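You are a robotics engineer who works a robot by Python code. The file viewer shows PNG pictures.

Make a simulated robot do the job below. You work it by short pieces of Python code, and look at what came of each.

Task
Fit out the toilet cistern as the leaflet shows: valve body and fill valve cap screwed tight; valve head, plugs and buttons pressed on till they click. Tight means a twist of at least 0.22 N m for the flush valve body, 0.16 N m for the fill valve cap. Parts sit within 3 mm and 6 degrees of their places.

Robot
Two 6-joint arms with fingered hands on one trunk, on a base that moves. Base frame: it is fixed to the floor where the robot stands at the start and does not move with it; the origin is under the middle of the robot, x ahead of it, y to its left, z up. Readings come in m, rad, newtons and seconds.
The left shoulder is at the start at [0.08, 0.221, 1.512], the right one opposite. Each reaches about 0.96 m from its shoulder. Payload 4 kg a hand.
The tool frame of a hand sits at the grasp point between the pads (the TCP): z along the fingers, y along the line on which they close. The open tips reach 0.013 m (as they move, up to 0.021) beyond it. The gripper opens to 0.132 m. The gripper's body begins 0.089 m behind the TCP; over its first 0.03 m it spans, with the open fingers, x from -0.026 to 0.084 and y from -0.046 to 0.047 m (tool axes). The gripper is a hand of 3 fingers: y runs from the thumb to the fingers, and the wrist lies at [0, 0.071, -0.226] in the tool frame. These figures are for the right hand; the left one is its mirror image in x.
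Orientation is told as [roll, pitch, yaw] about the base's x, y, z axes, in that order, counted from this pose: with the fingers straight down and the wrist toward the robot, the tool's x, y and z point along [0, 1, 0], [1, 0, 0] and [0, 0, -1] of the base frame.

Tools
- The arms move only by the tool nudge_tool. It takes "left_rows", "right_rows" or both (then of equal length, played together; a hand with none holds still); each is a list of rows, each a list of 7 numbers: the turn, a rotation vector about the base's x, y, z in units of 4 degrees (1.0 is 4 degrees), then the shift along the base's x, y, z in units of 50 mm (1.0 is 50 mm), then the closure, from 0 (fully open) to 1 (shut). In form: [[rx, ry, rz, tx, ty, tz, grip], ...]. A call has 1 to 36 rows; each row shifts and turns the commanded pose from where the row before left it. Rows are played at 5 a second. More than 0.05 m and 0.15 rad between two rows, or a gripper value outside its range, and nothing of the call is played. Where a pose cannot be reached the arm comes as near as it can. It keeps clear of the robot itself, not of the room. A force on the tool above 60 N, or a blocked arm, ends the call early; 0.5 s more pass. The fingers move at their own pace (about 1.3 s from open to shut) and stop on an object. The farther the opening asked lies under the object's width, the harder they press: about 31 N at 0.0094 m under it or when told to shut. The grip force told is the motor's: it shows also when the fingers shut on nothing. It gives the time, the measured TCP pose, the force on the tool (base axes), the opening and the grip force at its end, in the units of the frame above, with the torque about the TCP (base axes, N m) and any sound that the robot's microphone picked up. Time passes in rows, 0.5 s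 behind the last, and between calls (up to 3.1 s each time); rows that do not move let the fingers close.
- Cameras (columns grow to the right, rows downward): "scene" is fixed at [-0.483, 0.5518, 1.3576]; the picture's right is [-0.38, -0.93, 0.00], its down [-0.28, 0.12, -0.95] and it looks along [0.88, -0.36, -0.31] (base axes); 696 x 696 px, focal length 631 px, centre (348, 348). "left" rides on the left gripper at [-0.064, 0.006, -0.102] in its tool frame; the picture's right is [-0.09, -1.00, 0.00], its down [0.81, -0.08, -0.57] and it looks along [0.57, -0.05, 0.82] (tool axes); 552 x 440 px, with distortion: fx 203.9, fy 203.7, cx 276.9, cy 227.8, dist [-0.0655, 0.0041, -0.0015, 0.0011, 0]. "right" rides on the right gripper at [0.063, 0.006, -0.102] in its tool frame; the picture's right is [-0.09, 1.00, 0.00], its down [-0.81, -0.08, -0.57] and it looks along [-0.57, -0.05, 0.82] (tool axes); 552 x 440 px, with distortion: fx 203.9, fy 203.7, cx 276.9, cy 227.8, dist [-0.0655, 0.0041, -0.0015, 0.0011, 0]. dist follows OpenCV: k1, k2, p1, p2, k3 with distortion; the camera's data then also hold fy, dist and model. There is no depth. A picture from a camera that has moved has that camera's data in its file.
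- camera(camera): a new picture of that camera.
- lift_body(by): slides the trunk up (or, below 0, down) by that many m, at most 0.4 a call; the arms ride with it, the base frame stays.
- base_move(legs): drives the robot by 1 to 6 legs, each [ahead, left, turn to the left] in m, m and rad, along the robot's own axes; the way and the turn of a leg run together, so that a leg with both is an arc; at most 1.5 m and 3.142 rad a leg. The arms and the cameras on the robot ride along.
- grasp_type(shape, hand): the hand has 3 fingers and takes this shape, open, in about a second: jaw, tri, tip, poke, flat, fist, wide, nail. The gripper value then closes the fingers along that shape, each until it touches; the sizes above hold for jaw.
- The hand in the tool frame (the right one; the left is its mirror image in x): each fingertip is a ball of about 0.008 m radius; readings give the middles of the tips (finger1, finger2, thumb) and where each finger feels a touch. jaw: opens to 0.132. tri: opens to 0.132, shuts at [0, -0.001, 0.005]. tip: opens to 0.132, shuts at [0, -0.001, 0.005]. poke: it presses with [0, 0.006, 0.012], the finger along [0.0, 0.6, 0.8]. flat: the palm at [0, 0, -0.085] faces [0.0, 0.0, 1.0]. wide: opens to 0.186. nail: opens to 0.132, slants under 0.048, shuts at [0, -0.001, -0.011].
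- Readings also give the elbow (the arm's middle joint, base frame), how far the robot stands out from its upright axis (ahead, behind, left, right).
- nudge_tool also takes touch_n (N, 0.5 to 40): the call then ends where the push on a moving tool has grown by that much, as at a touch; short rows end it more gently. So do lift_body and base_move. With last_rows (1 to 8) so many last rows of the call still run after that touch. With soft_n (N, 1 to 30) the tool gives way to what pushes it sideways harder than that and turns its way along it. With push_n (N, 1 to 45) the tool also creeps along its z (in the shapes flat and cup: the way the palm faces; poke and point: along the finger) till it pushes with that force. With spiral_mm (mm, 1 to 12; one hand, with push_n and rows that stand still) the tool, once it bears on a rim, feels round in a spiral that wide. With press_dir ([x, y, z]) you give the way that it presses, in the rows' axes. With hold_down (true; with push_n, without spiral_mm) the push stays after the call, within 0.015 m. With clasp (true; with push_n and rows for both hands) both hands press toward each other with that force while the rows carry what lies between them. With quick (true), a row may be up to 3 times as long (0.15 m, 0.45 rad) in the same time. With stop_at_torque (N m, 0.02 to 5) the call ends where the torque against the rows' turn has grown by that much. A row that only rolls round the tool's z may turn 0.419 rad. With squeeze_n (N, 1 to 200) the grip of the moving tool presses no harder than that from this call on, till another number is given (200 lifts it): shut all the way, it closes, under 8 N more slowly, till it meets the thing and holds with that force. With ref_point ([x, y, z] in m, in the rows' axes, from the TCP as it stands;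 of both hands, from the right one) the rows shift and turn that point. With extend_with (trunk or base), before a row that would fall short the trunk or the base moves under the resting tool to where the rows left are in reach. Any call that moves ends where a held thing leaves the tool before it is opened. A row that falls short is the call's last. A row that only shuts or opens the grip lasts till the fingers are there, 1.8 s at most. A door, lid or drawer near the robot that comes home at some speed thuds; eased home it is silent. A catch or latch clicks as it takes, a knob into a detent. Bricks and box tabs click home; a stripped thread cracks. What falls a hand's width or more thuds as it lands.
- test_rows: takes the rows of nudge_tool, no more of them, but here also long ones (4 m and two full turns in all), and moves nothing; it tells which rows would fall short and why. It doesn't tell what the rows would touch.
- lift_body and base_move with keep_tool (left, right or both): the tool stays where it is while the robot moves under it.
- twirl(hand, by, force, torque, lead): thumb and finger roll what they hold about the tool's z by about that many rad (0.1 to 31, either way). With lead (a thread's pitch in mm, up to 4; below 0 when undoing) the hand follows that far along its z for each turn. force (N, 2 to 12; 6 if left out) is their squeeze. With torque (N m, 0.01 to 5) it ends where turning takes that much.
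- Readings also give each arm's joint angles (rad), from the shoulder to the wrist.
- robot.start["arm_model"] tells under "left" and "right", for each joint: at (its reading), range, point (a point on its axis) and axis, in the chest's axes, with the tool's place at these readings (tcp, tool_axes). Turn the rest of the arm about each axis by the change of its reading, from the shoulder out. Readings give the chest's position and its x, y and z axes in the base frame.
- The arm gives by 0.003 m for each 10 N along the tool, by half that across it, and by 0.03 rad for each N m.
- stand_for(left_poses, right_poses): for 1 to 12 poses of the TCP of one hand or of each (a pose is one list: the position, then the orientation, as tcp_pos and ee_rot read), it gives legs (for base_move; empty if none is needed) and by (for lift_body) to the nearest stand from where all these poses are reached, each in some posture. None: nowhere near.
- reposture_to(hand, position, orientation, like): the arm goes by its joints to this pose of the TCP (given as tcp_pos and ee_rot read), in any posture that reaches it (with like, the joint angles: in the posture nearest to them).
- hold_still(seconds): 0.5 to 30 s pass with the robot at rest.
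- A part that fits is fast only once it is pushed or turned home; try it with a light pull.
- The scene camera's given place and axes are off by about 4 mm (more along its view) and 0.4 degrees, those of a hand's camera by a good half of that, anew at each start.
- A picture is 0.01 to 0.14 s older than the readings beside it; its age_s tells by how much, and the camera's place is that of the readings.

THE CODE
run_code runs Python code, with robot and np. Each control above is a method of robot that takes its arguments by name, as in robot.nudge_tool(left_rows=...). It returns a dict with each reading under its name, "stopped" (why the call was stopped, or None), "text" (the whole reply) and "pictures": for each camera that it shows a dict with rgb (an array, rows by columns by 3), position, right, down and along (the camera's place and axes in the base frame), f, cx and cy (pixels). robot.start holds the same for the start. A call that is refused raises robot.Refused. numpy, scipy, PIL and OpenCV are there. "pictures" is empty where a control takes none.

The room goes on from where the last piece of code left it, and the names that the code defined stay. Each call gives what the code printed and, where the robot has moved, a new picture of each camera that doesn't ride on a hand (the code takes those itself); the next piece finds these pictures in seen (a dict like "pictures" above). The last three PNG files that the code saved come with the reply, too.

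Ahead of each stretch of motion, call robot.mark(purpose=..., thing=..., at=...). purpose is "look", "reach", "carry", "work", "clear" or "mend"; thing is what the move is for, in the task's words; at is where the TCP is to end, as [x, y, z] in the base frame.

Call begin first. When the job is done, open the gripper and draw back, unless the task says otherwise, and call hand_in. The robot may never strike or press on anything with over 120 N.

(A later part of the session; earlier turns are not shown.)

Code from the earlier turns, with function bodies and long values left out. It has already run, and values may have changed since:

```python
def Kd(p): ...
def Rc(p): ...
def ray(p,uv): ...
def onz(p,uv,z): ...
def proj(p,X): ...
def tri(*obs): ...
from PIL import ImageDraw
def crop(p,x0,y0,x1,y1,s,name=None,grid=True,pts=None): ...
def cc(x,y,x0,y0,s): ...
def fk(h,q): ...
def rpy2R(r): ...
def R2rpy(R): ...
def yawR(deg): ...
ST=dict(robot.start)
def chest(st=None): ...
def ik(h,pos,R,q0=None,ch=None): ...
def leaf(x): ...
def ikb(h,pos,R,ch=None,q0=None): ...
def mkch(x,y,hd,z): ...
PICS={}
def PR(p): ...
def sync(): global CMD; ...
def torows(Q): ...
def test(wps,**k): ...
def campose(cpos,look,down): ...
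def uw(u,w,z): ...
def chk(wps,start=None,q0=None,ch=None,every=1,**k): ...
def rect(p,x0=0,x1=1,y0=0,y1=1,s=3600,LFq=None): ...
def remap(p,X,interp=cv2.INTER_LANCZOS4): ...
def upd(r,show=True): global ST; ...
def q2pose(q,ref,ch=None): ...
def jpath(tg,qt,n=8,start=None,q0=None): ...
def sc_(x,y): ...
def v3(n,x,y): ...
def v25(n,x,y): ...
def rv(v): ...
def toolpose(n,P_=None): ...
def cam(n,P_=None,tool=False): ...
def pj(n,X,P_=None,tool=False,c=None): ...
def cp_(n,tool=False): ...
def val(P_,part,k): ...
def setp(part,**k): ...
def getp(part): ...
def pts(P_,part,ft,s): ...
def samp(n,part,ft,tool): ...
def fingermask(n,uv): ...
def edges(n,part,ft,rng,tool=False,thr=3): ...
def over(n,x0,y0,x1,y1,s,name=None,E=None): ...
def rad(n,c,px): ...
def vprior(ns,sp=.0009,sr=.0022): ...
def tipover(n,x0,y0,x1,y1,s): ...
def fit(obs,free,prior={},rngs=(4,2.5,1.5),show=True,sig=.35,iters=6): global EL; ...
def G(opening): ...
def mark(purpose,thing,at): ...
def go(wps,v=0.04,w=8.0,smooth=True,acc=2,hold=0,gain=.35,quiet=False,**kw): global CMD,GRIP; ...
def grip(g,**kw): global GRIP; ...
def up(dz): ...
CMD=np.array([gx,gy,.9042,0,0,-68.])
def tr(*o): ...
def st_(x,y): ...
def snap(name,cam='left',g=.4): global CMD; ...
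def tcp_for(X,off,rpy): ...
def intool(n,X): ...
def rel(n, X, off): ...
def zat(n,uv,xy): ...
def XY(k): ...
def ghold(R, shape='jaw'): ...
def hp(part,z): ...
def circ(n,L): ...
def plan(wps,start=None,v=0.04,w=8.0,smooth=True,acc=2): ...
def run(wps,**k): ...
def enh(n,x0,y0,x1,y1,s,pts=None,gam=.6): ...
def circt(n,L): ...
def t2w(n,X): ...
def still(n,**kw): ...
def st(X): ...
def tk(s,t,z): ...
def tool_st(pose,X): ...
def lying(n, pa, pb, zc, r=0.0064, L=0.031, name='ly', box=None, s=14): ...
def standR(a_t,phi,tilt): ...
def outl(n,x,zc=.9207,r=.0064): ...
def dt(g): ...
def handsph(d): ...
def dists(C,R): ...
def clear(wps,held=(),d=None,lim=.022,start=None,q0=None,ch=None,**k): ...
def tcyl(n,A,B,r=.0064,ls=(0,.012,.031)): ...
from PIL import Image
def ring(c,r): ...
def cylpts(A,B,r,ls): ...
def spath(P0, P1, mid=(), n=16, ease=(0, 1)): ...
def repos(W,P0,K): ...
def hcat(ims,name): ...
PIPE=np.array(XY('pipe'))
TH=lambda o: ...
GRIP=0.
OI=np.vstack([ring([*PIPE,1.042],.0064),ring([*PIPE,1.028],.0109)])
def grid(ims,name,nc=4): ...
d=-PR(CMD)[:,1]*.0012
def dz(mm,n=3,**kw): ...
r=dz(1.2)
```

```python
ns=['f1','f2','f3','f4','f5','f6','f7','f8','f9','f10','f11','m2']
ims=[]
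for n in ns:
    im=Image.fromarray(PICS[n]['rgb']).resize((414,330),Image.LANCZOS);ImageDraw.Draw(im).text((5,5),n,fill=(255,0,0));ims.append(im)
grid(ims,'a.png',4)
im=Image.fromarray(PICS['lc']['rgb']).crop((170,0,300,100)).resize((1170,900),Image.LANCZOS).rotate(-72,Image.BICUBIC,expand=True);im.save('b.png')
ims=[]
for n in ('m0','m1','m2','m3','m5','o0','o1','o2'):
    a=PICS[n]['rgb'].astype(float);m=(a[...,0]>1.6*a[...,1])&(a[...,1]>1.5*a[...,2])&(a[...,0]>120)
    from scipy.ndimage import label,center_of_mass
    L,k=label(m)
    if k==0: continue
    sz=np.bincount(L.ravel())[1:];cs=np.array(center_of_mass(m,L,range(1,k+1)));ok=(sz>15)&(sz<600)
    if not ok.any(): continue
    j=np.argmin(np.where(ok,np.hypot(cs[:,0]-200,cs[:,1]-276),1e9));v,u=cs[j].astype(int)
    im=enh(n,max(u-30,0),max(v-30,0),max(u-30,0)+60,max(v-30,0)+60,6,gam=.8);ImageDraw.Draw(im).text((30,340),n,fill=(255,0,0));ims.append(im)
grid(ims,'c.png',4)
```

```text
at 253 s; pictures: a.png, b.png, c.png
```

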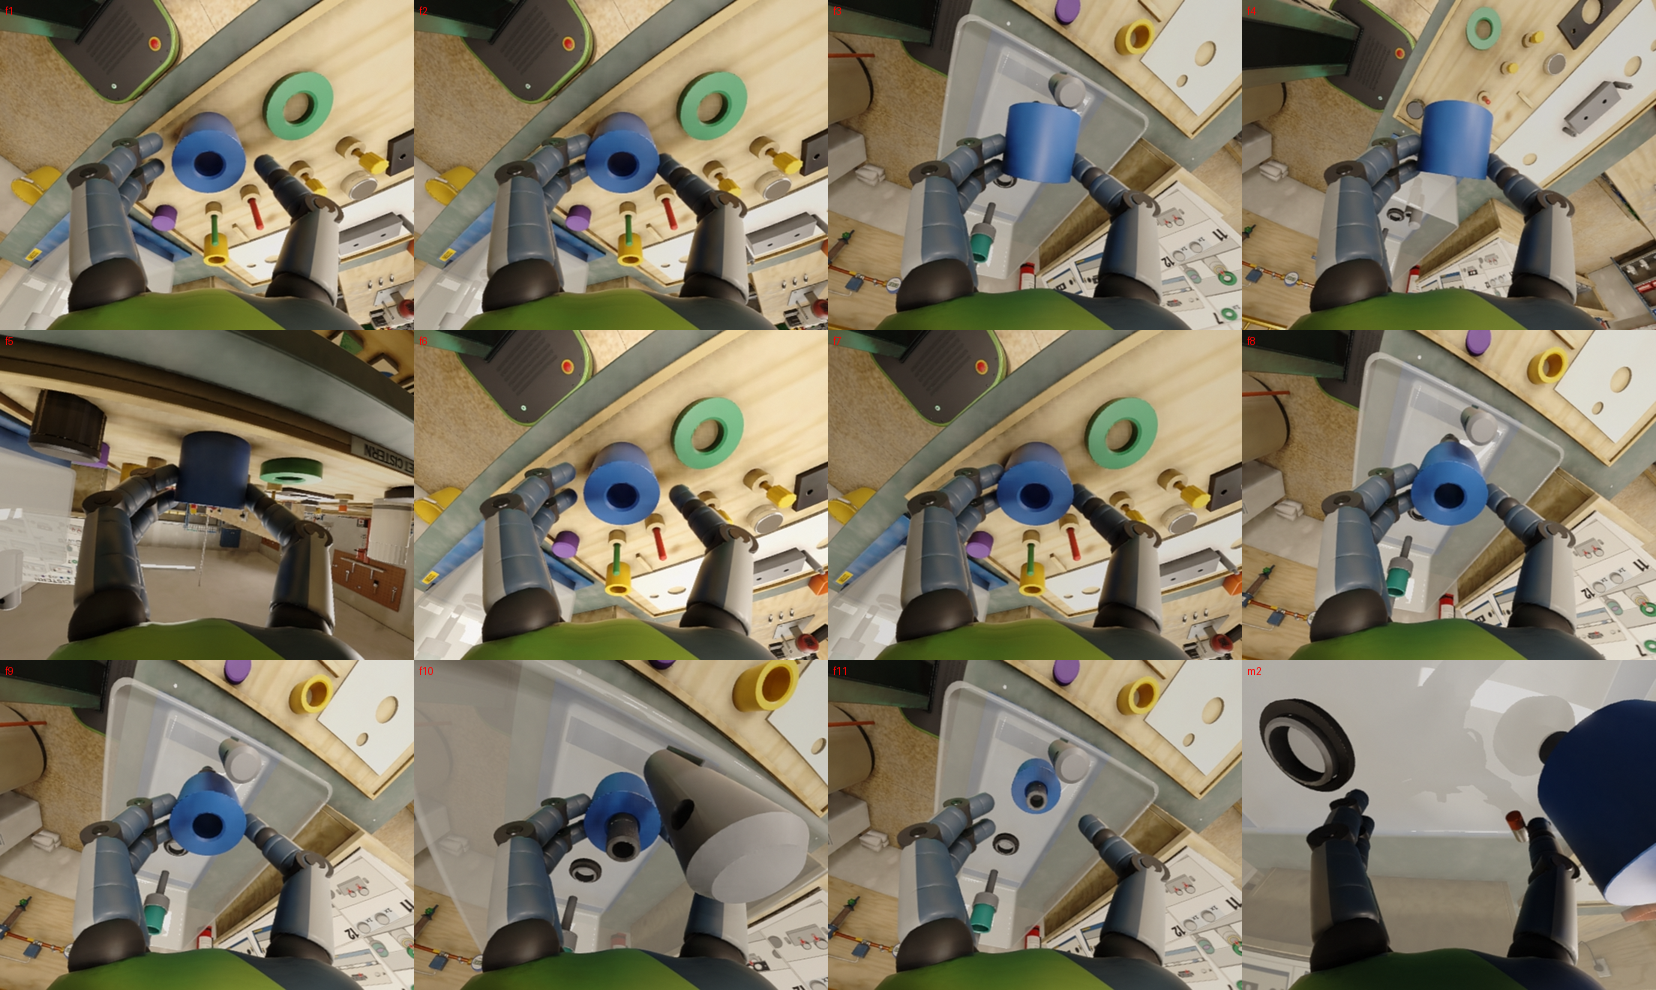

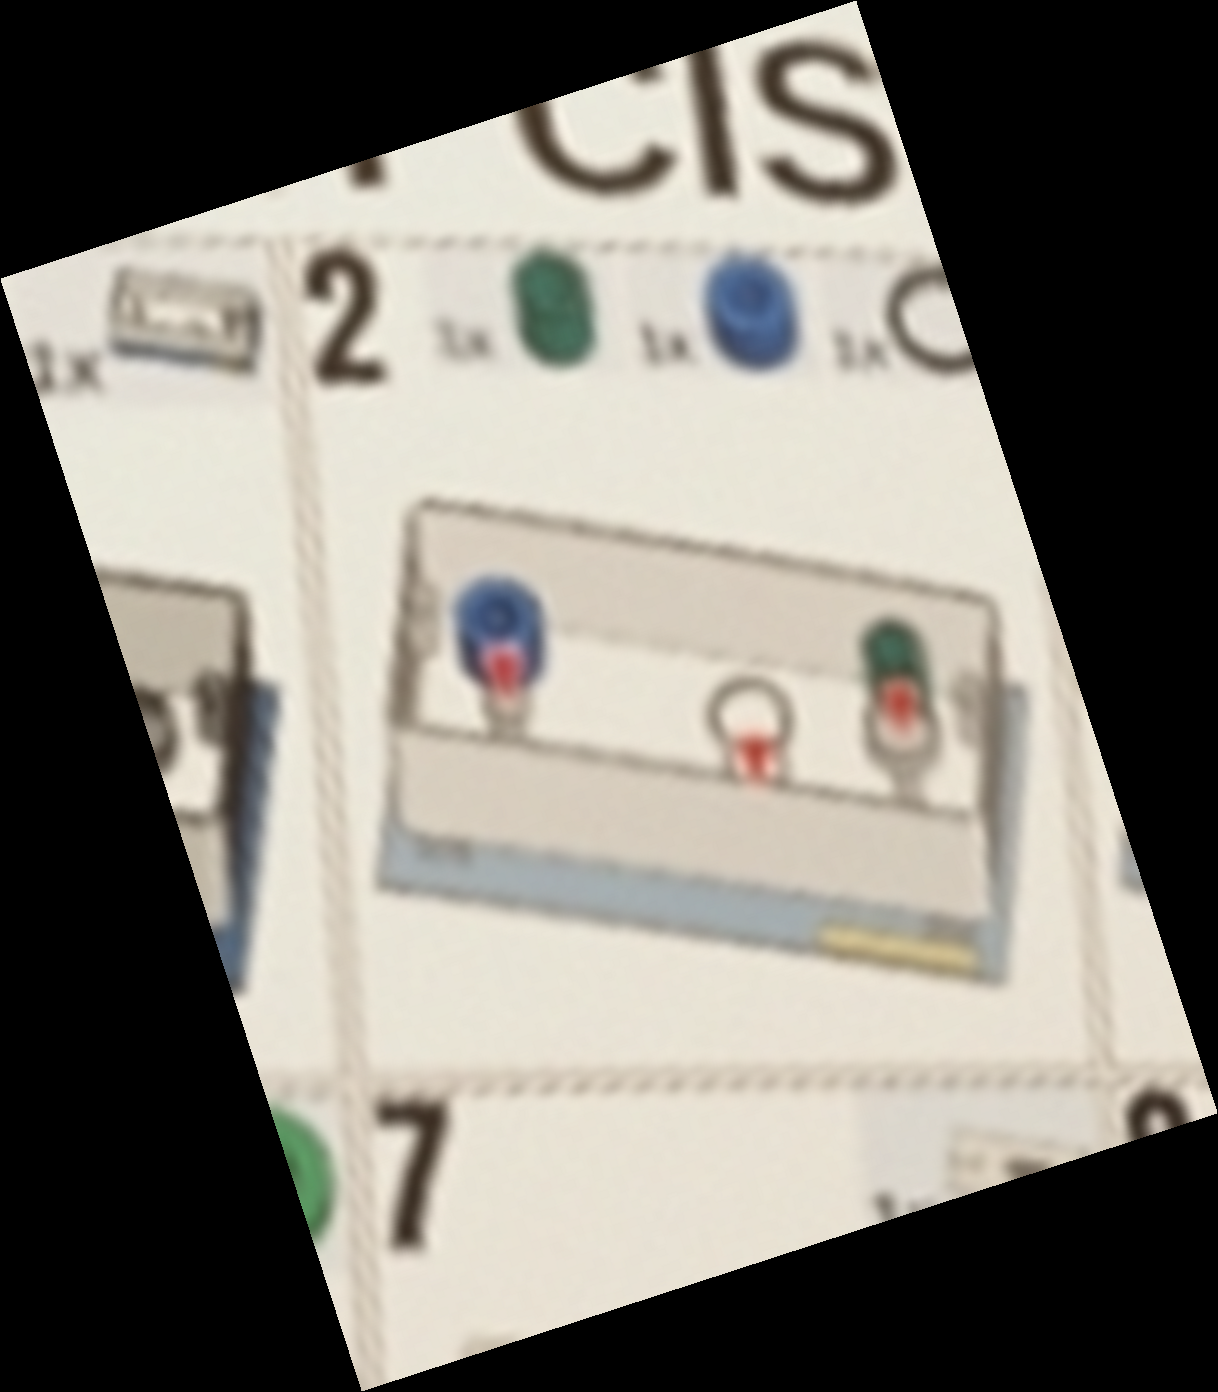

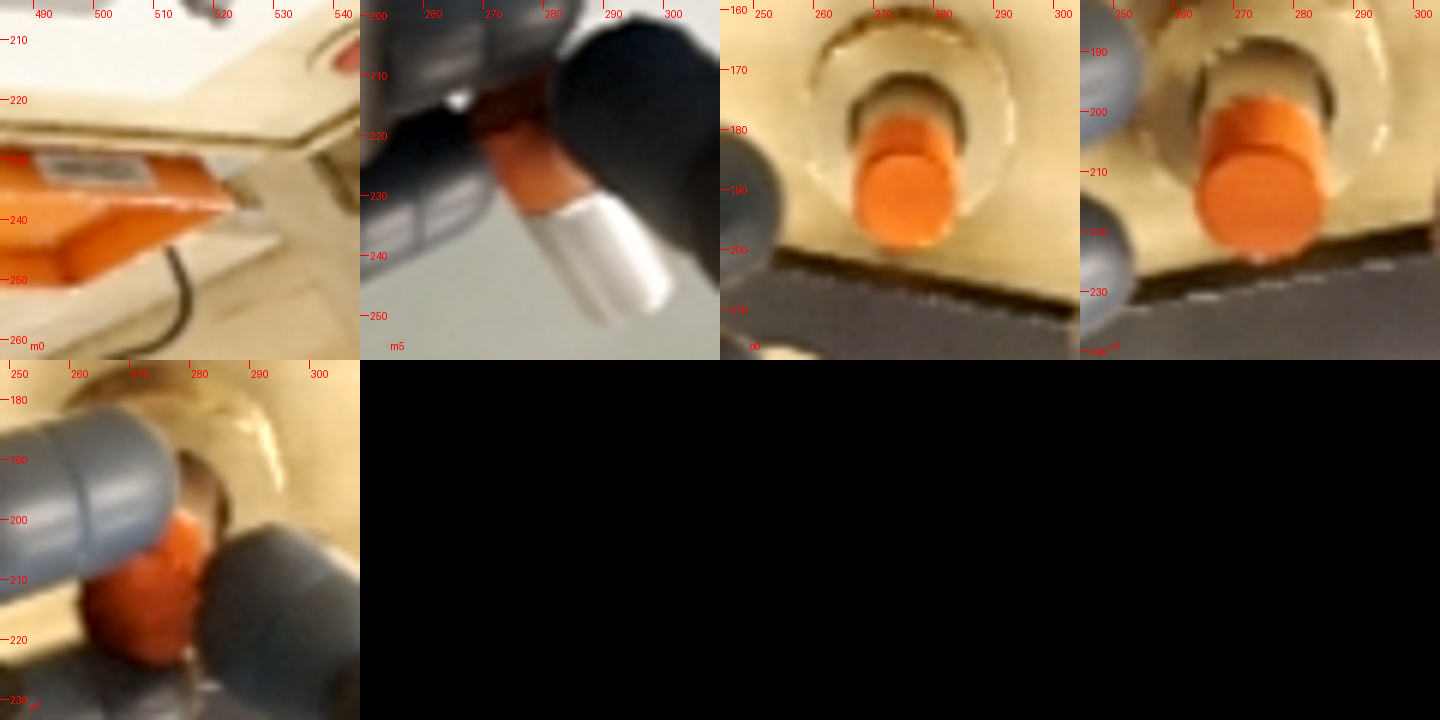

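```python
sync();CMD[2]=1.043
mark('work','valve head',[*PIPE,1.055])
grip(G(.028),squeeze_n=200)
snap('k14',g=0)
nail=np.array([0,-.0248,.0145])
P=tcp_for([*PIPE,1.0413+.005],nail,[0,0,-136])
clear([up(.018),P],lim=.03)
go([up(.018),P],v=.012)
snap('k15');print(ST['left_fingertips'])
t,Rt=toolpose('k15');print(t+Rt@nail)
hcat([enh('k14',240,170,310,240,8,pts=pj('k14',OI),gam=.8),enh('k15',280,170,350,240,8,pts=pj('k15',OI),gam=.8)],'a.png')
```

```text
t 254.0 pos [ 0.5258 -0.0858  1.0429] rpy [  -0.06   -0.86 -140.26] F [0.1, -0.7, 0.1] M [0.02, 0.02, -0.02] open 0.0293 gf 0.0 | stopped: None | left joints allow a turn about the tool's z of: [0.698, -0.873]
   tips [[-0.0121, 0.0232, 0.0048], [0.0123, 0.0224, 0.0049], [0.0003, -0.0237, 0.0038]]
  snap k14 cam-derived - cmd [-0.4 -0.4 -0.5] [ 0.06 -0.14 -0.04]
  clear: {'pipe': (6, 0.0), 'wF': (17, 1.0), 'float': (25, 0.0), 'postL': (26, 1.0), 'wB': (29, 0.0)} ik err 0.0 q4min 1.67 q6 -1.61 q7 -2.13 -2.03 rows 4
t 256.1 pos [ 0.5055 -0.1065  1.0617] rpy [   0.11   -0.06 -135.73] F [1.0, 0.1, 0.7] M [-0.01, 0.0, 0.0] open 0.0293 gf 0.0 | stopped: None | left joints allow a turn about the tool's z of: [0.873, -0.524]
   err mm [ 0.5 -0.3  0.9] deg [-0.12 -0.04  0.27] q [-0.735, 0.145, 0.0, 1.758, -0.656, -1.621, -2.026] chest z 1.5787
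  snap k15 cam-derived - cmd [-0.3  0.4 -0.2] [-0.02 -0.05  0.17]
[[-0.0121, 0.0232, 0.0048], [0.0123, 0.0224, 0.0049], [0.0003, -0.0237, 0.0038]]
[ 0.5225 -0.0887  1.0461]
at 256 s; pictures: scene, a.png
```

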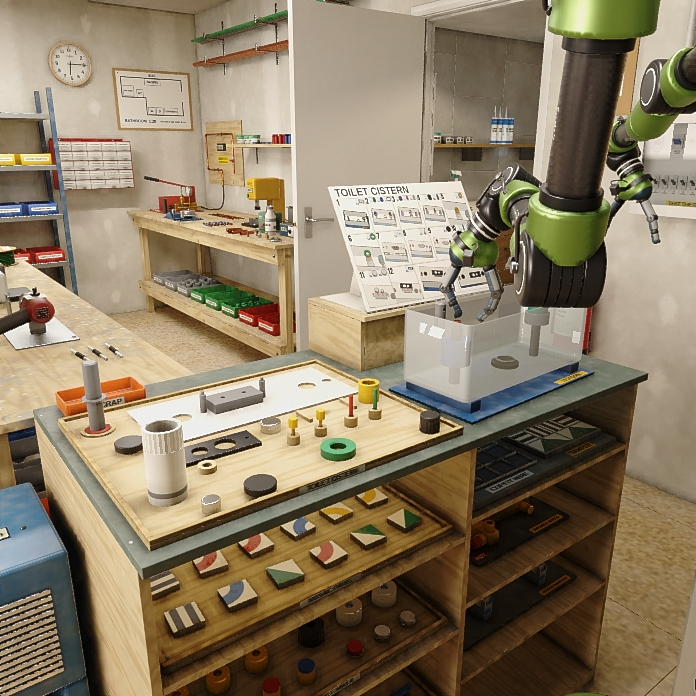

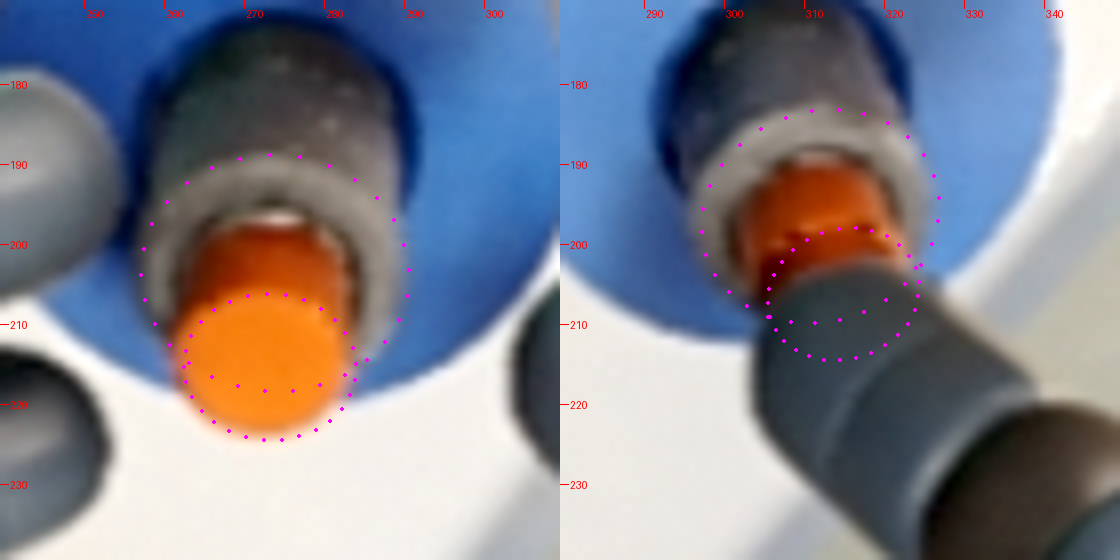

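```python
r=go([up(-.0125)],v=.002,acc=0,gain=0,hold=3);print(r.get('left_mean force'),r.get('heard'),ST['left_fingertips'])
snap('k16',g=0);t,Rt=toolpose('k16');print('contact',t+Rt@np.array(ST['left_touch'][2]))
hcat([enh(n,280,170,350,240,8,pts=pj(n,OI),gam=.8) for n in ('k15','k16')],'a.png')
```

```text
t 258.1 pos [ 0.5067 -0.1056  1.0552] rpy [   0.23    0.74 -135.68] F [-0.6, 1.6, 15.0] M [0.29, -0.22, 0.09] open 0.031 gf 0.1 | stopped: None | left joints allow a turn about the tool's z of: [0.873, -0.698]
   touch [None, None, [-0.0016, -0.0246, 0.0139]]
   err mm [1.9 0.5 7. ] deg [ 0.35 -0.69  0.32] q [-0.738, 0.143, 0.0, 1.737, -0.668, -1.6, -2.007] chest z 1.578
[-0.3, 2.04, 14.67] None [[-0.0121, 0.0232, 0.0048], [0.0123, 0.0224, 0.0049], [0.0004, -0.0232, 0.0036]]
  snap k16 cam-derived - cmd [1.9 0.1 7.5] [ 0.42 -0.7   0.32]
contact [ 0.5233 -0.0875  1.0421]
at 258 s; pictures: scene, a.png
```

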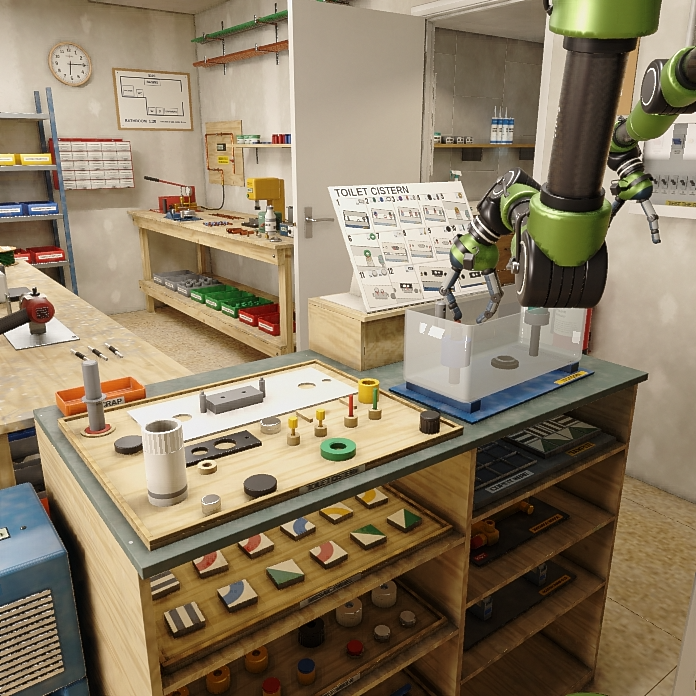

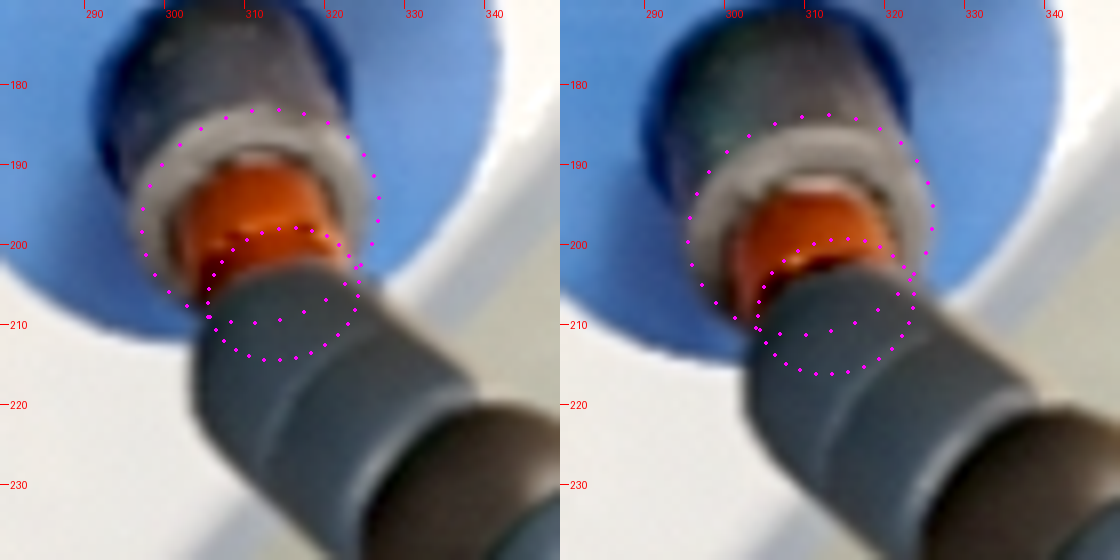

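```python
r=go([up(.0055)],v=.003,acc=0,gain=0,hold=2);print(r.get('left_mean force'))
snap('k17',g=0)
d=-PR(CMD)[:,1]*.002
r=go([list(CMD[:3]+d)],v=.001,acc=0,gain=0,hold=3);print(r.get('left_mean force'),r.get('heard'))
snap('k18',g=0)
hcat([enh(n,285,175,335,225,12,gam=.8) for n in ('k17','k18')],'a.png')
```

```text
t 259.0 pos [ 0.5065 -0.1054  1.0564] rpy [   0.11    0.34 -135.68] F [-1.1, -0.2, 6.8] M [0.09, -0.07, 0.0] open 0.0295 gf 0.1 | stopped: None | left joints allow a turn about the tool's z of: [0.873, -0.698]
   touch [None, None, [-0.0006, -0.0271, 0.0144]]
   err mm [1.7 0.7 2.7] deg [ 0.16 -0.33  0.32] q [-0.738, 0.143, 0.0, 1.744, -0.661, -1.609, -2.014] chest z 1.5786
[-1.15, 0.27, 6.9]
  snap k17 cam-derived - cmd [ 1.1 -0.4  2.8] [ 0.19 -0.38  0.29]
t 260.1 pos [ 0.5069 -0.1049  1.056 ] rpy [   0.17    0.17 -135.85] F [-1.5, 0.1, 4.7] M [0.08, -0.12, -0.02] open 0.0297 gf 0.1 | stopped: None | left joints allow a turn about the tool's z of: [0.873, -0.698]
   touch [None, None, [0.0005, -0.0249, 0.0137]]
   err mm [ 0.6 -0.2  2.3] deg [-0.   -0.24  0.15] q [-0.733, 0.145, 0.0, 1.74, -0.658, -1.606, -2.018] chest z 1.5787
[-0.74, -0.2, 6.1] None
  snap k18 cam-derived - cmd [ 0.5 -0.4  2.2] [ 0.14 -0.24  0.22]
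at 260 s; pictures: scene, a.png
```

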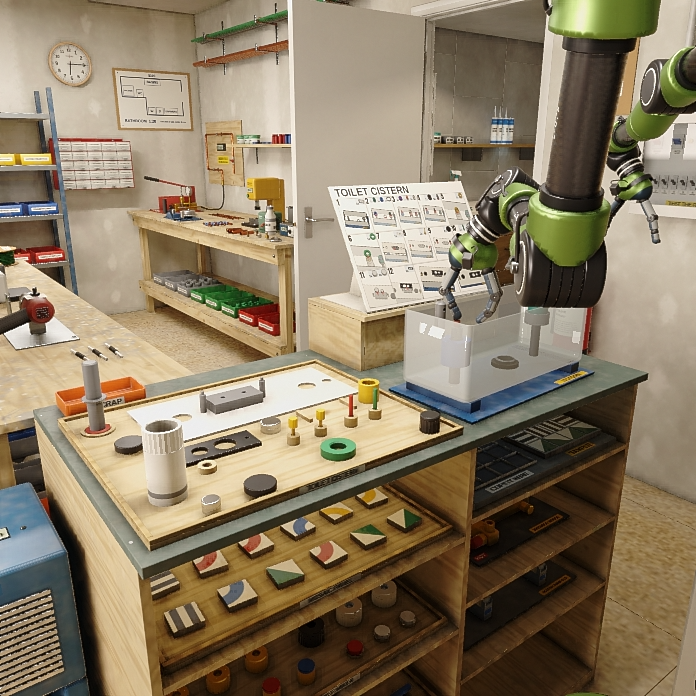

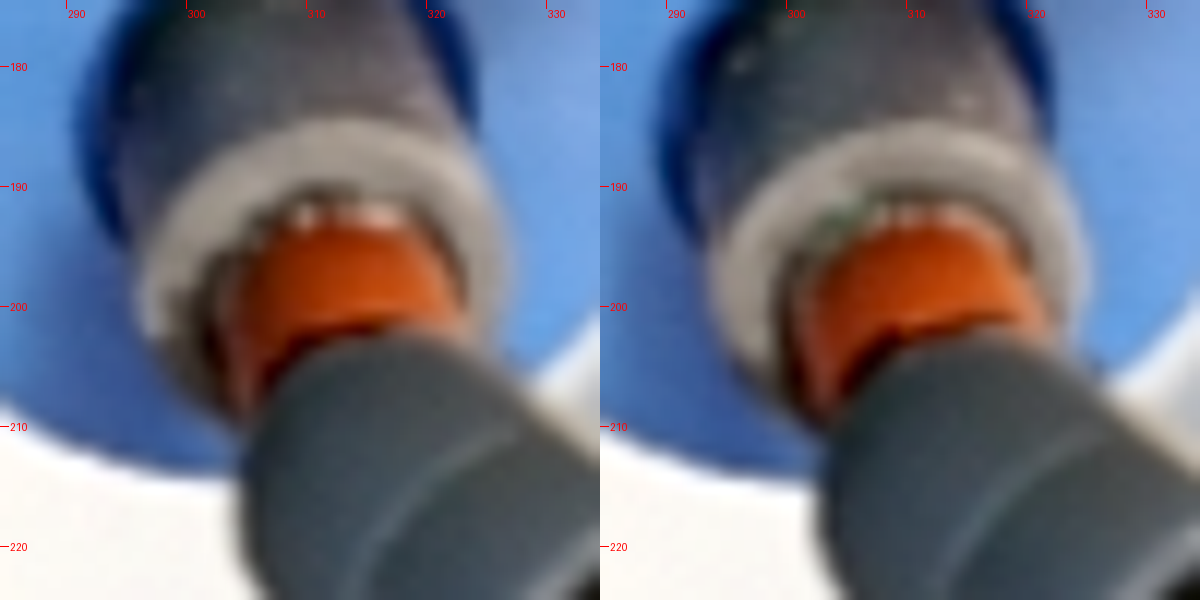

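```python
d=PR(CMD)[:,1]*.002
tg=CMD[:3]+d
for k,dzz in enumerate((.010,.005,.005)):
    tg[2]-=dzz
    r=go([list(tg)],v=.0025,acc=0,gain=0,hold=2);print(r.get('left_mean force'),r.get('heard'),ST['left_fingertips'])
    snap(f'k{19+k}',g=0);t,Rt=toolpose(f'k{19+k}');print('contact',(np.array(ST['left_tcp_pos'])+Rt@np.array(ST['left_touch'][2])).round(4))
    F=np.array(r.get('left_mean force',ST['left_force']))
    if r.get('heard') or r['stopped'] or F[2]>44 or np.hypot(*F[:2])>8: break
hcat([enh(n,285,175,335,225,9,gam=.8) for n in ('k19','k20','k21') if n in PICS],'a.png')
```

```text
t 261.7 pos [ 0.5067 -0.1061  1.0547] rpy [   0.34    1.32 -135.56] F [-1.9, 2.8, 26.9] M [0.53, -0.39, 0.08] open 0.0311 gf 0.0 | stopped: None | left joints allow a turn about the tool's z of: [0.873, -0.698]
   touch [None, None, [-0.0015, -0.025, 0.0139]]
   err mm [ 1.9 -0.  11. ] deg [ 0.67 -1.18  0.43] q [-0.742, 0.143, 0.0, 1.733, -0.675, -1.593, -2.0] chest z 1.5784
[-1.91, 2.05, 24.4] None [[-0.0121, 0.0232, 0.0048], [0.0123, 0.0224, 0.0049], [-0.0002, -0.0227, 0.0029]]
  snap k19 cam-derived - cmd [ 1.8  0.5 10.7] [ 0.7  -1.25  0.38]
contact [ 0.5238 -0.0874  1.0414]
t 263.2 pos [ 0.5067 -0.1062  1.0547] rpy [   0.46    2.12 -135.68] F [-4.5, 2.3, 34.9] M [0.73, -0.48, 0.1] open 0.0299 gf 0.0 | stopped: None | left joints allow a turn about the tool's z of: [0.873, -0.698]
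   touch [None, None, [-0.003, -0.0248, 0.0139]]
   err mm [ 1.9 -0.1 16. ] deg [ 1.15 -1.84  0.32] q [-0.747, 0.141, 0.0, 1.73, -0.689, -1.588, -1.995] chest z 1.5785
[-3.41, 2.95, 34.9] None [[-0.0121, 0.0232, 0.0048], [0.0123, 0.0224, 0.0049], [-0.0002, -0.0224, 0.0041]]
  snap k20 cam-derived - cmd [ 0.7  0.6 16.9] [ 1.14 -1.82  0.24]
contact [ 0.5228 -0.0865  1.0417]
t 264.2 pos [ 0.5064 -0.1049  1.0551] rpy [   0.52    2.52 -135.45] F [-6.3, 2.9, 44.1] M [0.87, -0.62, 0.19] open 0.0309 gf 0.1 | stopped: None | left joints allow a turn about the tool's z of: [0.873, -0.698]
   touch [None, None, [-0.003, -0.0247, 0.013]]
   err mm [ 1.6  1.2 21.4] deg [ 1.39 -2.16  0.54] q [-0.749, 0.143, 0.0, 1.723, -0.696, -1.583, -1.99] chest z 1.5782
[-6.14, 4.13, 43.61] None [[-0.0121, 0.0232, 0.0048], [0.0123, 0.0224, 0.0049], [-0.0008, -0.023, 0.0032]]
  snap k21 cam-derived - cmd [ 2.4  0.  19.8] [ 1.49 -2.32  0.44]
contact [ 0.5224 -0.0851  1.0432]
at 264 s; pictures: scene, a.png
```

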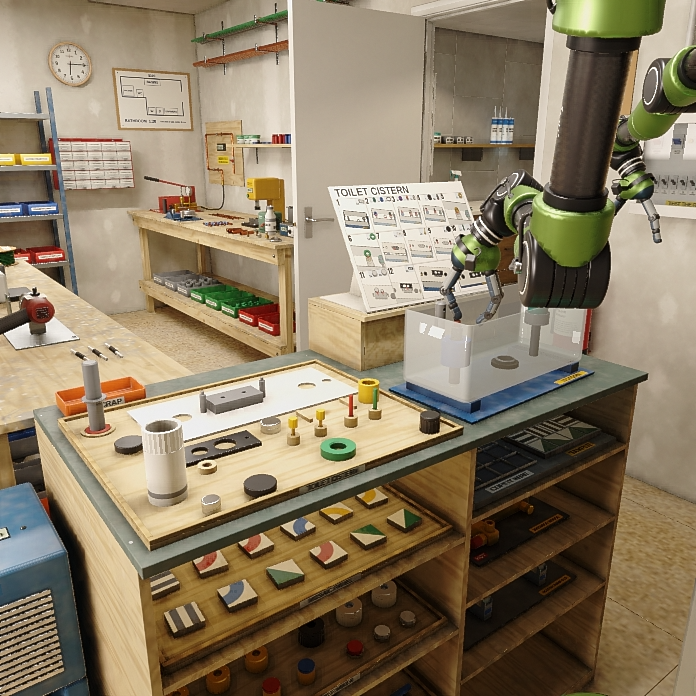

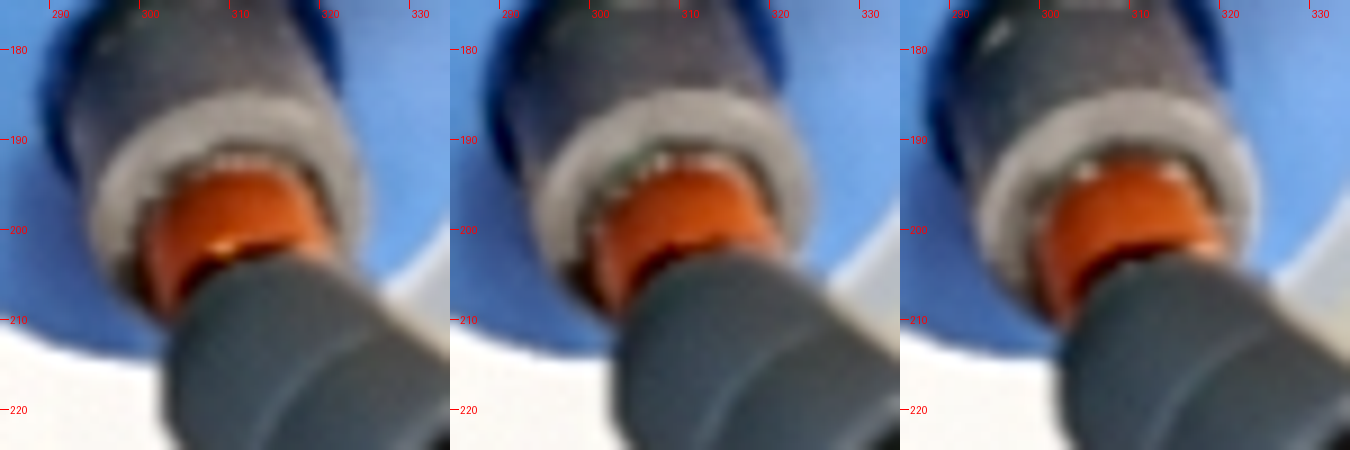

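```python
P=tcp_for([*PIPE,1.046],[0,.0035,0],[0,0,-136])
go([[CMD[0],CMD[1],1.061],[P[0],P[1],1.061],[P[0],P[1],1.052]],v=.012)
snap('k22')
n='k22';setp('oi',x=PIPE[0],y=PIPE[1],z=1.0415,z1=1.029,r=.0064)
obs=[(n,'oi',[('c','r','z','all'),('l','r','z1','z')]),(n,'pb',[('c','r','z','near',100),('c','ri','z','near',80)])]
pr=vprior([n]);pr.update({'oi.r':(.0064,.0002),'oi.z':(1.0415,.0005)})
fit(obs,['oi.x','oi.y'],pr,rngs=(2,1.5,1.2))
hcat([over(n,250,175,300,225,12),enh(n,250,175,300,225,12,gam=.8)],'a.png');print(CMD,toolpose(n)[0])
```

```text
t 266.9 pos [ 0.5268 -0.0863  1.0531] rpy [   0.17    0.11 -135.96] F [-0.6, -0.2, -0.2] M [0.02, 0.03, 0.0] open 0.0298 gf 0.0 | stopped: None | left joints allow a turn about the tool's z of: [0.873, -0.698]
   err mm [1.5 0.3 1.1] deg [-0.04 -0.2   0.04] q [-0.675, 0.166, 0.0, 1.705, -0.639, -1.559, -2.054] chest z 1.5786
  snap k22 cam-derived - cmd [ 0.3  1.8 -0.2] [ 0.04 -0.15 -0.05]
rms 0.35 n 69
  oi x=0.5228(0.3) y=-0.0886(0.3) r=0.0065(0.1) z=1.0415(0.5)
  v.k22 0=0.0006(0.3) 1=-0.0001(0.3) 2=0.0002(0.8) 3=0.0001(2.2) 4=-0.0001(2.2) 5=0.0000(2.2)
[   0.5254   -0.0858    1.0519    0.        0.     -136.    ] [ 0.5261 -0.0856  1.052 ]
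at 267 s; pictures: scene, a.png
```

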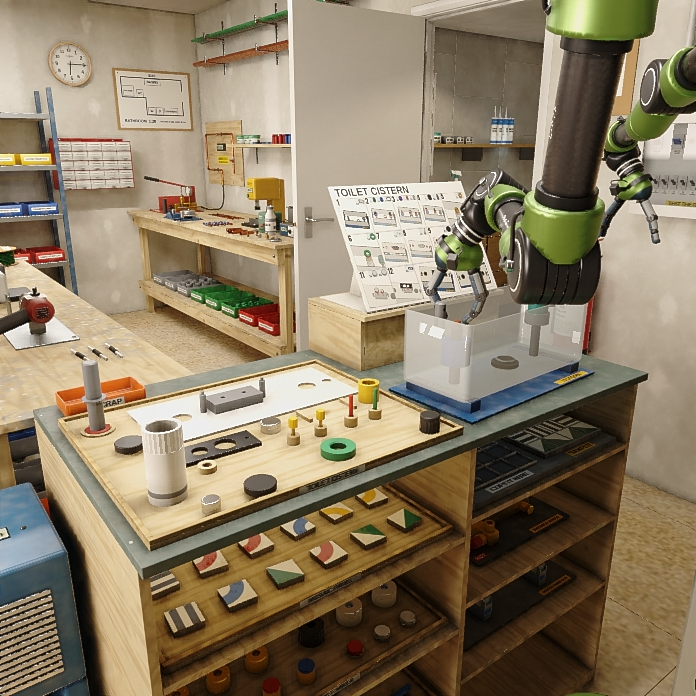

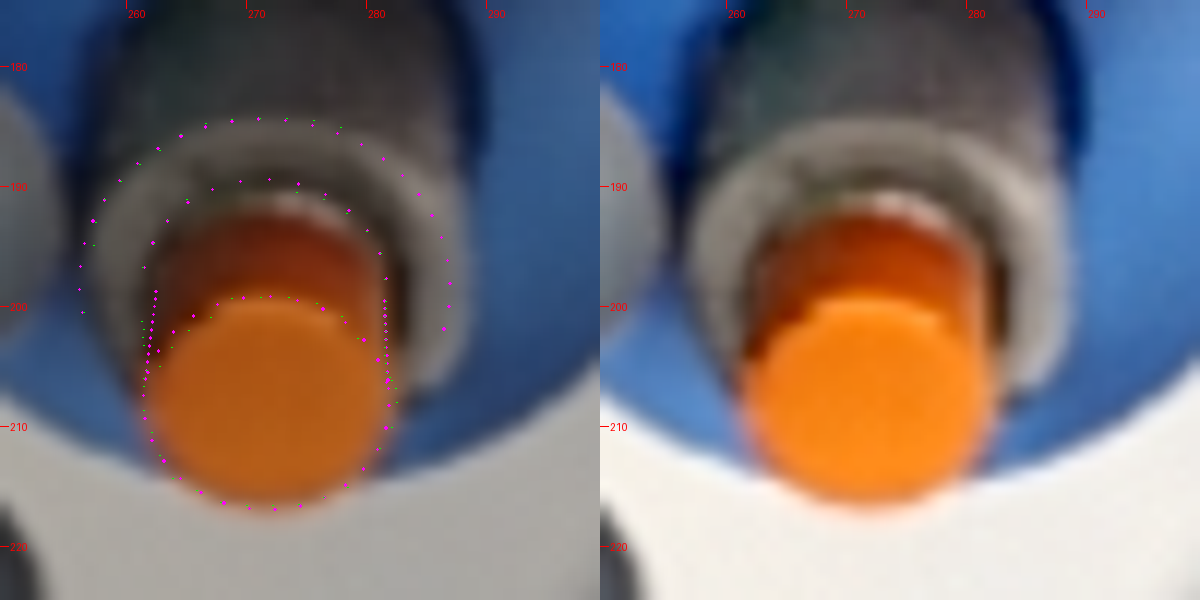

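```python
xy=rel('k22',PIPE,[0,.0042,.01]);print(np.array(xy)-CMD[:2])
go([xy+[1.0452]],v=.005,gain=0)
grip(1,squeeze_n=6)
r=dz(0,2);snap('k23',g=0)
for k in range(3):
    r=dz(1.0,3);CMD[2]+=.001
    if r['left_mean force'][2]<-1.6: break
snap('k24',g=0);print(ST.get('left_touch'))
hcat([enh(n,240,170,310,240,8,pts=pj(n,OI),gam=.8) for n in ('k23','k24')],'a.png')
```

```text
[-0.0003 -0.0005]
t 268.2 pos [ 0.5255 -0.0871  1.0461] rpy [   0.17    0.11 -135.96] F [0.1, 0.6, -0.3] M [0.02, 0.02, -0.01] open 0.0298 gf 0.0 | stopped: None | left joints allow a turn about the tool's z of: [0.873, -0.698]
   err mm [ 0.4 -0.8  0.9] deg [-0.04 -0.2   0.04] q [-0.679, 0.161, 0.0, 1.691, -0.639, -1.545, -2.042] chest z 1.5786
t 269.9 pos [ 0.5256 -0.0869  1.0459] rpy [   0.17    0.11 -135.96] F [0.1, -0.3, 0.1] M [0.0, 0.01, 0.01] open 0.0003 gf 6.0 | stopped: None | left joints allow a turn about the tool's z of: [0.873, -0.698]
   touch [[-0.0061, 0.0058, 0.005], [0.0062, 0.0063, 0.006], [0.0003, -0.0016, 0.0037]]
   tips [[-0.0128, 0.0095, 0.0048], [0.012, 0.0099, 0.0057], [-0.0006, -0.0088, 0.0044]]
dz 0 z [0.5255, -0.087, 1.046] meanF [0.2, 0.26, 0.08] M [0.01, 0.02, -0.01] None None
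  snap k23 cam-derived - cmd [-2.1 -0.9  1. ] [ 0.06 -0.18 -0.1 ]
dz 1.0 z [0.5259, -0.0872, 1.0462] meanF [0.38, -0.12, 0.08] M [0.0, -0.02, 0.03] None None
dz 1.0 z [0.525, -0.0863, 1.0472] meanF [0.23, -0.32, -0.04] M [-0.02, 0.02, -0.05] None None
dz 1.0 z [0.5239, -0.0879, 1.0482] meanF [-0.2, -0.26, 0.01] M [-0.02, -0.01, 0.03] None None
  snap k24 cam-derived - cmd [ 0.2 -1.6  0.5] [-0.02 -0.21 -0.05]
[[-0.0059, 0.0057, 0.0048], [0.0065, 0.0062, 0.0059], [0.0002, -0.0019, 0.0037]]
at 273 s; pictures: scene, a.png
```

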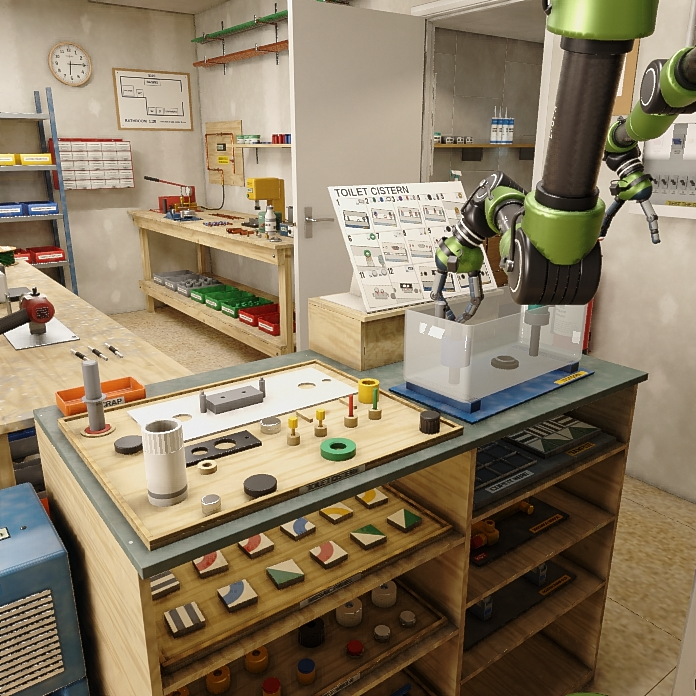

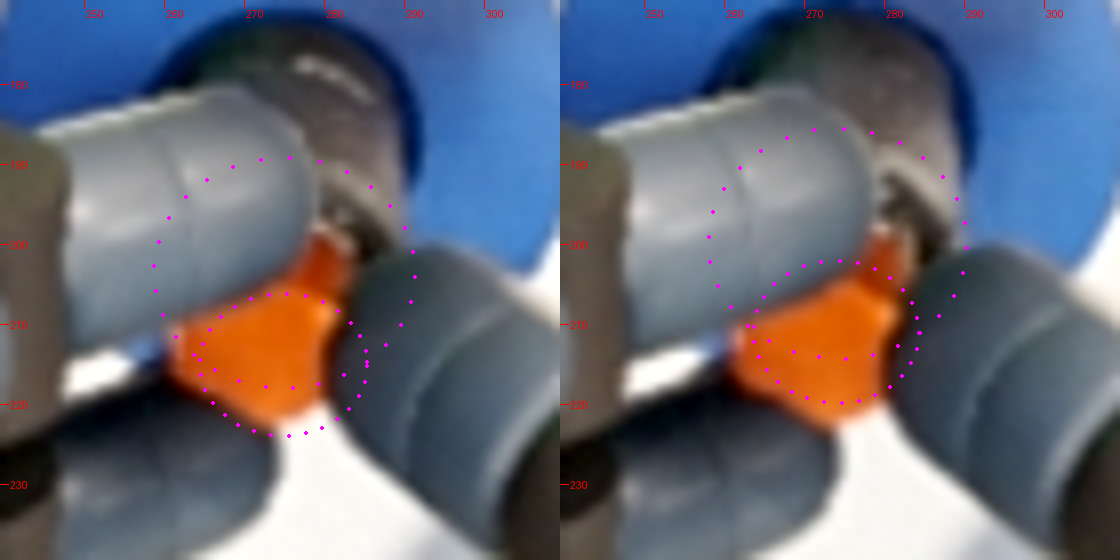

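```python
mark('carry','fill valve piston',list(up(-.003)))
go([up(-.003)],v=.003,gain=0)
grip(G(.028))
snap('k25',g=0)
enh('k25',240,170,310,240,8,pts=pj('k25',OI),gam=.8).save('a.png')
am=robot.start['arm_model']['left'];print(am)
```

```text
t 274.2 pos [ 0.5257 -0.0876  1.0454] rpy [   0.17    0.11 -135.96] F [-0.8, -0.1, 0.6] M [0.03, -0.01, 0.0] open 0.0003 gf 6.0 | stopped: None | left joints allow a turn about the tool's z of: [0.873, -0.698]
   touch [[-0.0057, 0.006, 0.0049], [0.0061, 0.0058, 0.0043], [-0.0005, -0.0023, 0.0042]]
   err mm [ 0.6 -1.3  0.2] deg [-0.04 -0.2   0.04] q [-0.677, 0.164, 0.0, 1.688, -0.639, -1.545, -2.04] chest z 1.5786
t 275.4 pos [ 0.5257 -0.0877  1.0449] rpy [   0.17    0.11 -135.96] F [0.2, 0.1, -0.1] M [0.01, 0.01, -0.02] open 0.029 gf 0.1 | stopped: None | left joints allow a turn about the tool's z of: [0.873, -0.698]
   tips [[-0.0116, 0.0231, 0.0055], [0.012, 0.0237, 0.0053], [0.0001, -0.0237, 0.0038]]
  snap k25 cam-derived - cmd [-0.4 -0.8  0.2] [ 0.07 -0.18 -0.07]
{'at': [0.72972, 1.16832, 0.0, 0.2515, -0.4749, -1.93609, -0.78313], 'range': [[-1.8675, 1.8675], [-1.15192, 2.16421], [0.0, 0.0], [0.03491, 2.56563], [-2.86234, 2.86234], [-2.00713, 2.00713], [-3.00197, 3.00197]], 'point': [[0.0745, 0.2208, 0.104], [0.0749, 0.2208, 0.0004], [0.1522, 0.2898, -0.0434], [0.3435, 0.4607, -0.1107], [0.4201, 0.5291, -0.1644], [0.5916, 0.6823, -0.1988], [0.5469, 0.6823, -0.2527]], 'axis': [[-0.0034, 0.0, 1.0], [0.6666, -0.7454, 0.0023], [0.0, 0.0, 0.0], [0.6666, -0.7454, 0.0023], [-0.7374, -0.659, 0.148], [0.5431, -0.7087, -0.4503], [0.6385, 0.0003, 0.7696]], 'slides': [False, False, False, False, False, False, False], 'tcp': [0.5221, 0.6823, -0.4248], 'tool_axes': [[-0.0002, 1.0, -0.0002], [1.0, 0.0002, 0.0056], [0.0056, -0.0002, -1.0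]]}
at 275 s; pictures: scene, a.png
```

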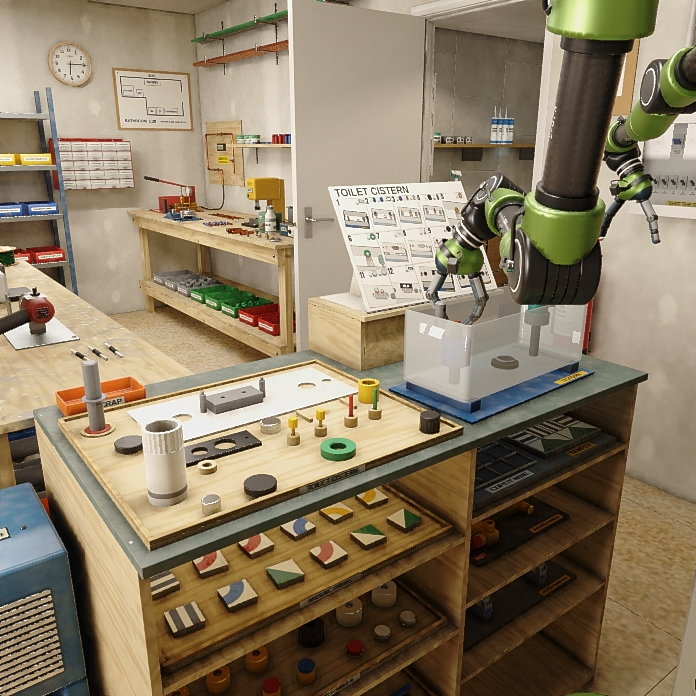

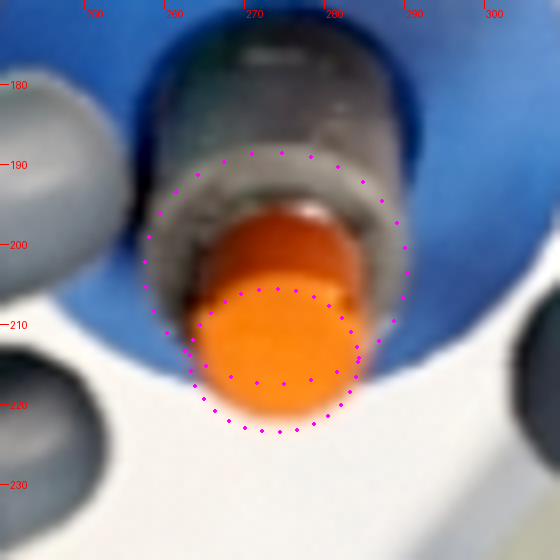

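```python
OUT=np.array(XY('out'))
def yawrange(X,z,pitch=0,ch=None,y0=-150,q0=(-0.7,0.15,0,1.7,-0.6,-1.5,-2.2)):
    res=[]
    for sg in (1,-1):
        q=np.array(q0,float);y=y0;last=None
        for k in range(40):
            R=rpy2R(np.radians([0,pitch,y]));q2,e=ik('left',[*X,z],R,q,ch)
            if e>5e-4 or q2[3]<.25 or q2[5]<-1.99 or abs(q2[6])>2.97: break
            q=q2;last=y;y+=sg*10
        res.append(last)
    return res
print(chest())
for pitch in (0,-8,-12,-17):
    print('pitch',pitch,'outlet',yawrange(OUT,1.02,pitch),'pipe',yawrange(PIPE,1.04,pitch))
```

```text
(array([ 0.054 , -0.1941,  1.5786]), array([[ 0.9657, -0.2597,  0.0031],
       [ 0.2597,  0.9657, -0.0012],
       [-0.0027,  0.002 ,  1.    ]]))
pitch 0 outlet [-70, -200] pipe [-90, -180]
pitch -8 outlet [-60, -200] pipe [-90, -180]
pitch -12 outlet [-60, -200] pipe [-90, -180]
pitch -17 outlet [-40, -200] pipe [-80, -180]
at 275 s; pictures: none, as the robot has not moved
```

```python
q=np.array([-0.7,0.15,0,1.7,-0.6,-1.5,-2.2])
for y in range(-200,130,30):
    q,e=ik('left',[*OUT,1.02],rpy2R(np.radians([0,-17,y])),q);print(y,q.round(2),round(e,4))
hd=.262;B0=np.array([.0525,-.1935]);AH=np.array([np.cos(hd),np.sin(hd)]);LF=np.array([-np.sin(hd),np.cos(hd)])
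for left in (0,.05,.1,.15):
  for back in (0,.04):
    b=B0+LF*left-AH*back;ch=mkch(*b,hd,1.578)
    print(left,back,[ (p,yawrange(OUT,1.02,p,ch),yawrange(PIPE,1.04,p,ch)) for p in (0,-8)])
```

```text
-200 [-0.78  0.57  0.    1.03 -0.07 -1.2  -2.96] 0.0
-170 [-0.78  0.57  0.    1.03 -0.26 -1.29 -2.42] 0.0
-140 [-0.78  0.58  0.    1.02 -0.38 -1.46 -1.91] 0.0
-110 [-0.78  0.58  0.    1.02 -0.4  -1.66 -1.42] 0.0
-80 [-0.78  0.58  0.    1.01 -0.32 -1.84 -0.93] 0.0
-50 [-0.78  0.58  0.    1.01 -0.15 -1.97 -0.39] 0.0
-20 [-0.78  0.58  0.    1.01  0.07 -1.99  0.18] 0.0
10 [-0.78  0.58  0.    1.01  0.27 -1.9   0.74] 0.0
40 [-0.78  0.58  0.    1.02  0.38 -1.73  1.25] 0.0
70 [-0.78  0.58  0.    1.02  0.4  -1.53  1.73] 0.0
100 [-0.78  0.57  0.    1.03  0.32 -1.35  2.23] 0.0
0 0 [(0, [-70, -200], [-100, -180]), (-8, [-60, -200], [-90, -180])]
0 0.04 [(0, [-100, -200], [-90, -180]), (-8, [-50, -190], [-80, -180])]
0.05 0 [(0, [-110, -200], [-100, -190]), (-8, [-80, -200], [-90, -190])]
0.05 0.04 [(0, [-130, -200], [-90, -190]), (-8, [-120, -200], [-80, -180])]
0.1 0 [(0, [-140, -200], [-100, -190]), (-8, [-150, -200], [-90, -190])]
0.1 0.04 [(0, [None, None], [-80, -190]), (-8, [None, None], [-80, -190])]
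0.15 0 [(0, [None, None], [-90, -200]), (-8, [None, None], [-90, -200])]
0.15 0.04 [(0, [None, None], [-70, -190]), (-8, [None, None], [-60, -190])]
at 275 s; pictures: none, as the robot has not moved
```

```python
setp('body',zb=.890)
ns=['h5','h6','h1','h4']
obs=[('h5','body',[('c','rk','z','all'),('c','ri','z','all'),('l','r','zb','zk'),('c','r','zb','near',60)]),
     ('h5s','body',[('l','r','zb','zk'),('l','rk','zk','z'),('c','r','zb','near',70),('c','rk','z','far',70),('c','rk','zk','near',60),('c','ri','z','all')]),
     ('h1','body',[('c','rk','z','all'),('c','ri','z','all')])]
pr=vprior(['h5','h1']);pr.update({'body.zb':(.890,.0002)})
fit(obs,['body.x','body.y','body.z','body.r','body.rk','body.ri','body.zk'],pr,rngs=(4,2.5,1.5))
hcat([over('h5',320,10,552,210,3.5),over('h5s',135,410,200,515,6.5)],'a.png')
```

```text
rms 0.62 n 294
  body x=0.3356(0.5) y=0.4871(0.2) z=0.9985(0.3) r=0.0271(0.2) rk=0.0292(0.2) ri=0.0235(0.1) zk=0.9554(0.9) zb=0.8901(0.2)
  v.h5 0=0.0011(0.5) 1=0.0004(0.4) 2=-0.0007(0.4) 3=0.0005(1.9) 4=0.0003(1.4) 5=-0.0006(2.2)
  v.h1 0=-0.0005(0.6) 1=0.0003(0.7) 2=-0.0015(0.4) 3=0.0004(1.9) 4=-0.0026(2.0) 5=0.0001(2.2)
at 275 s; pictures: a.png
```

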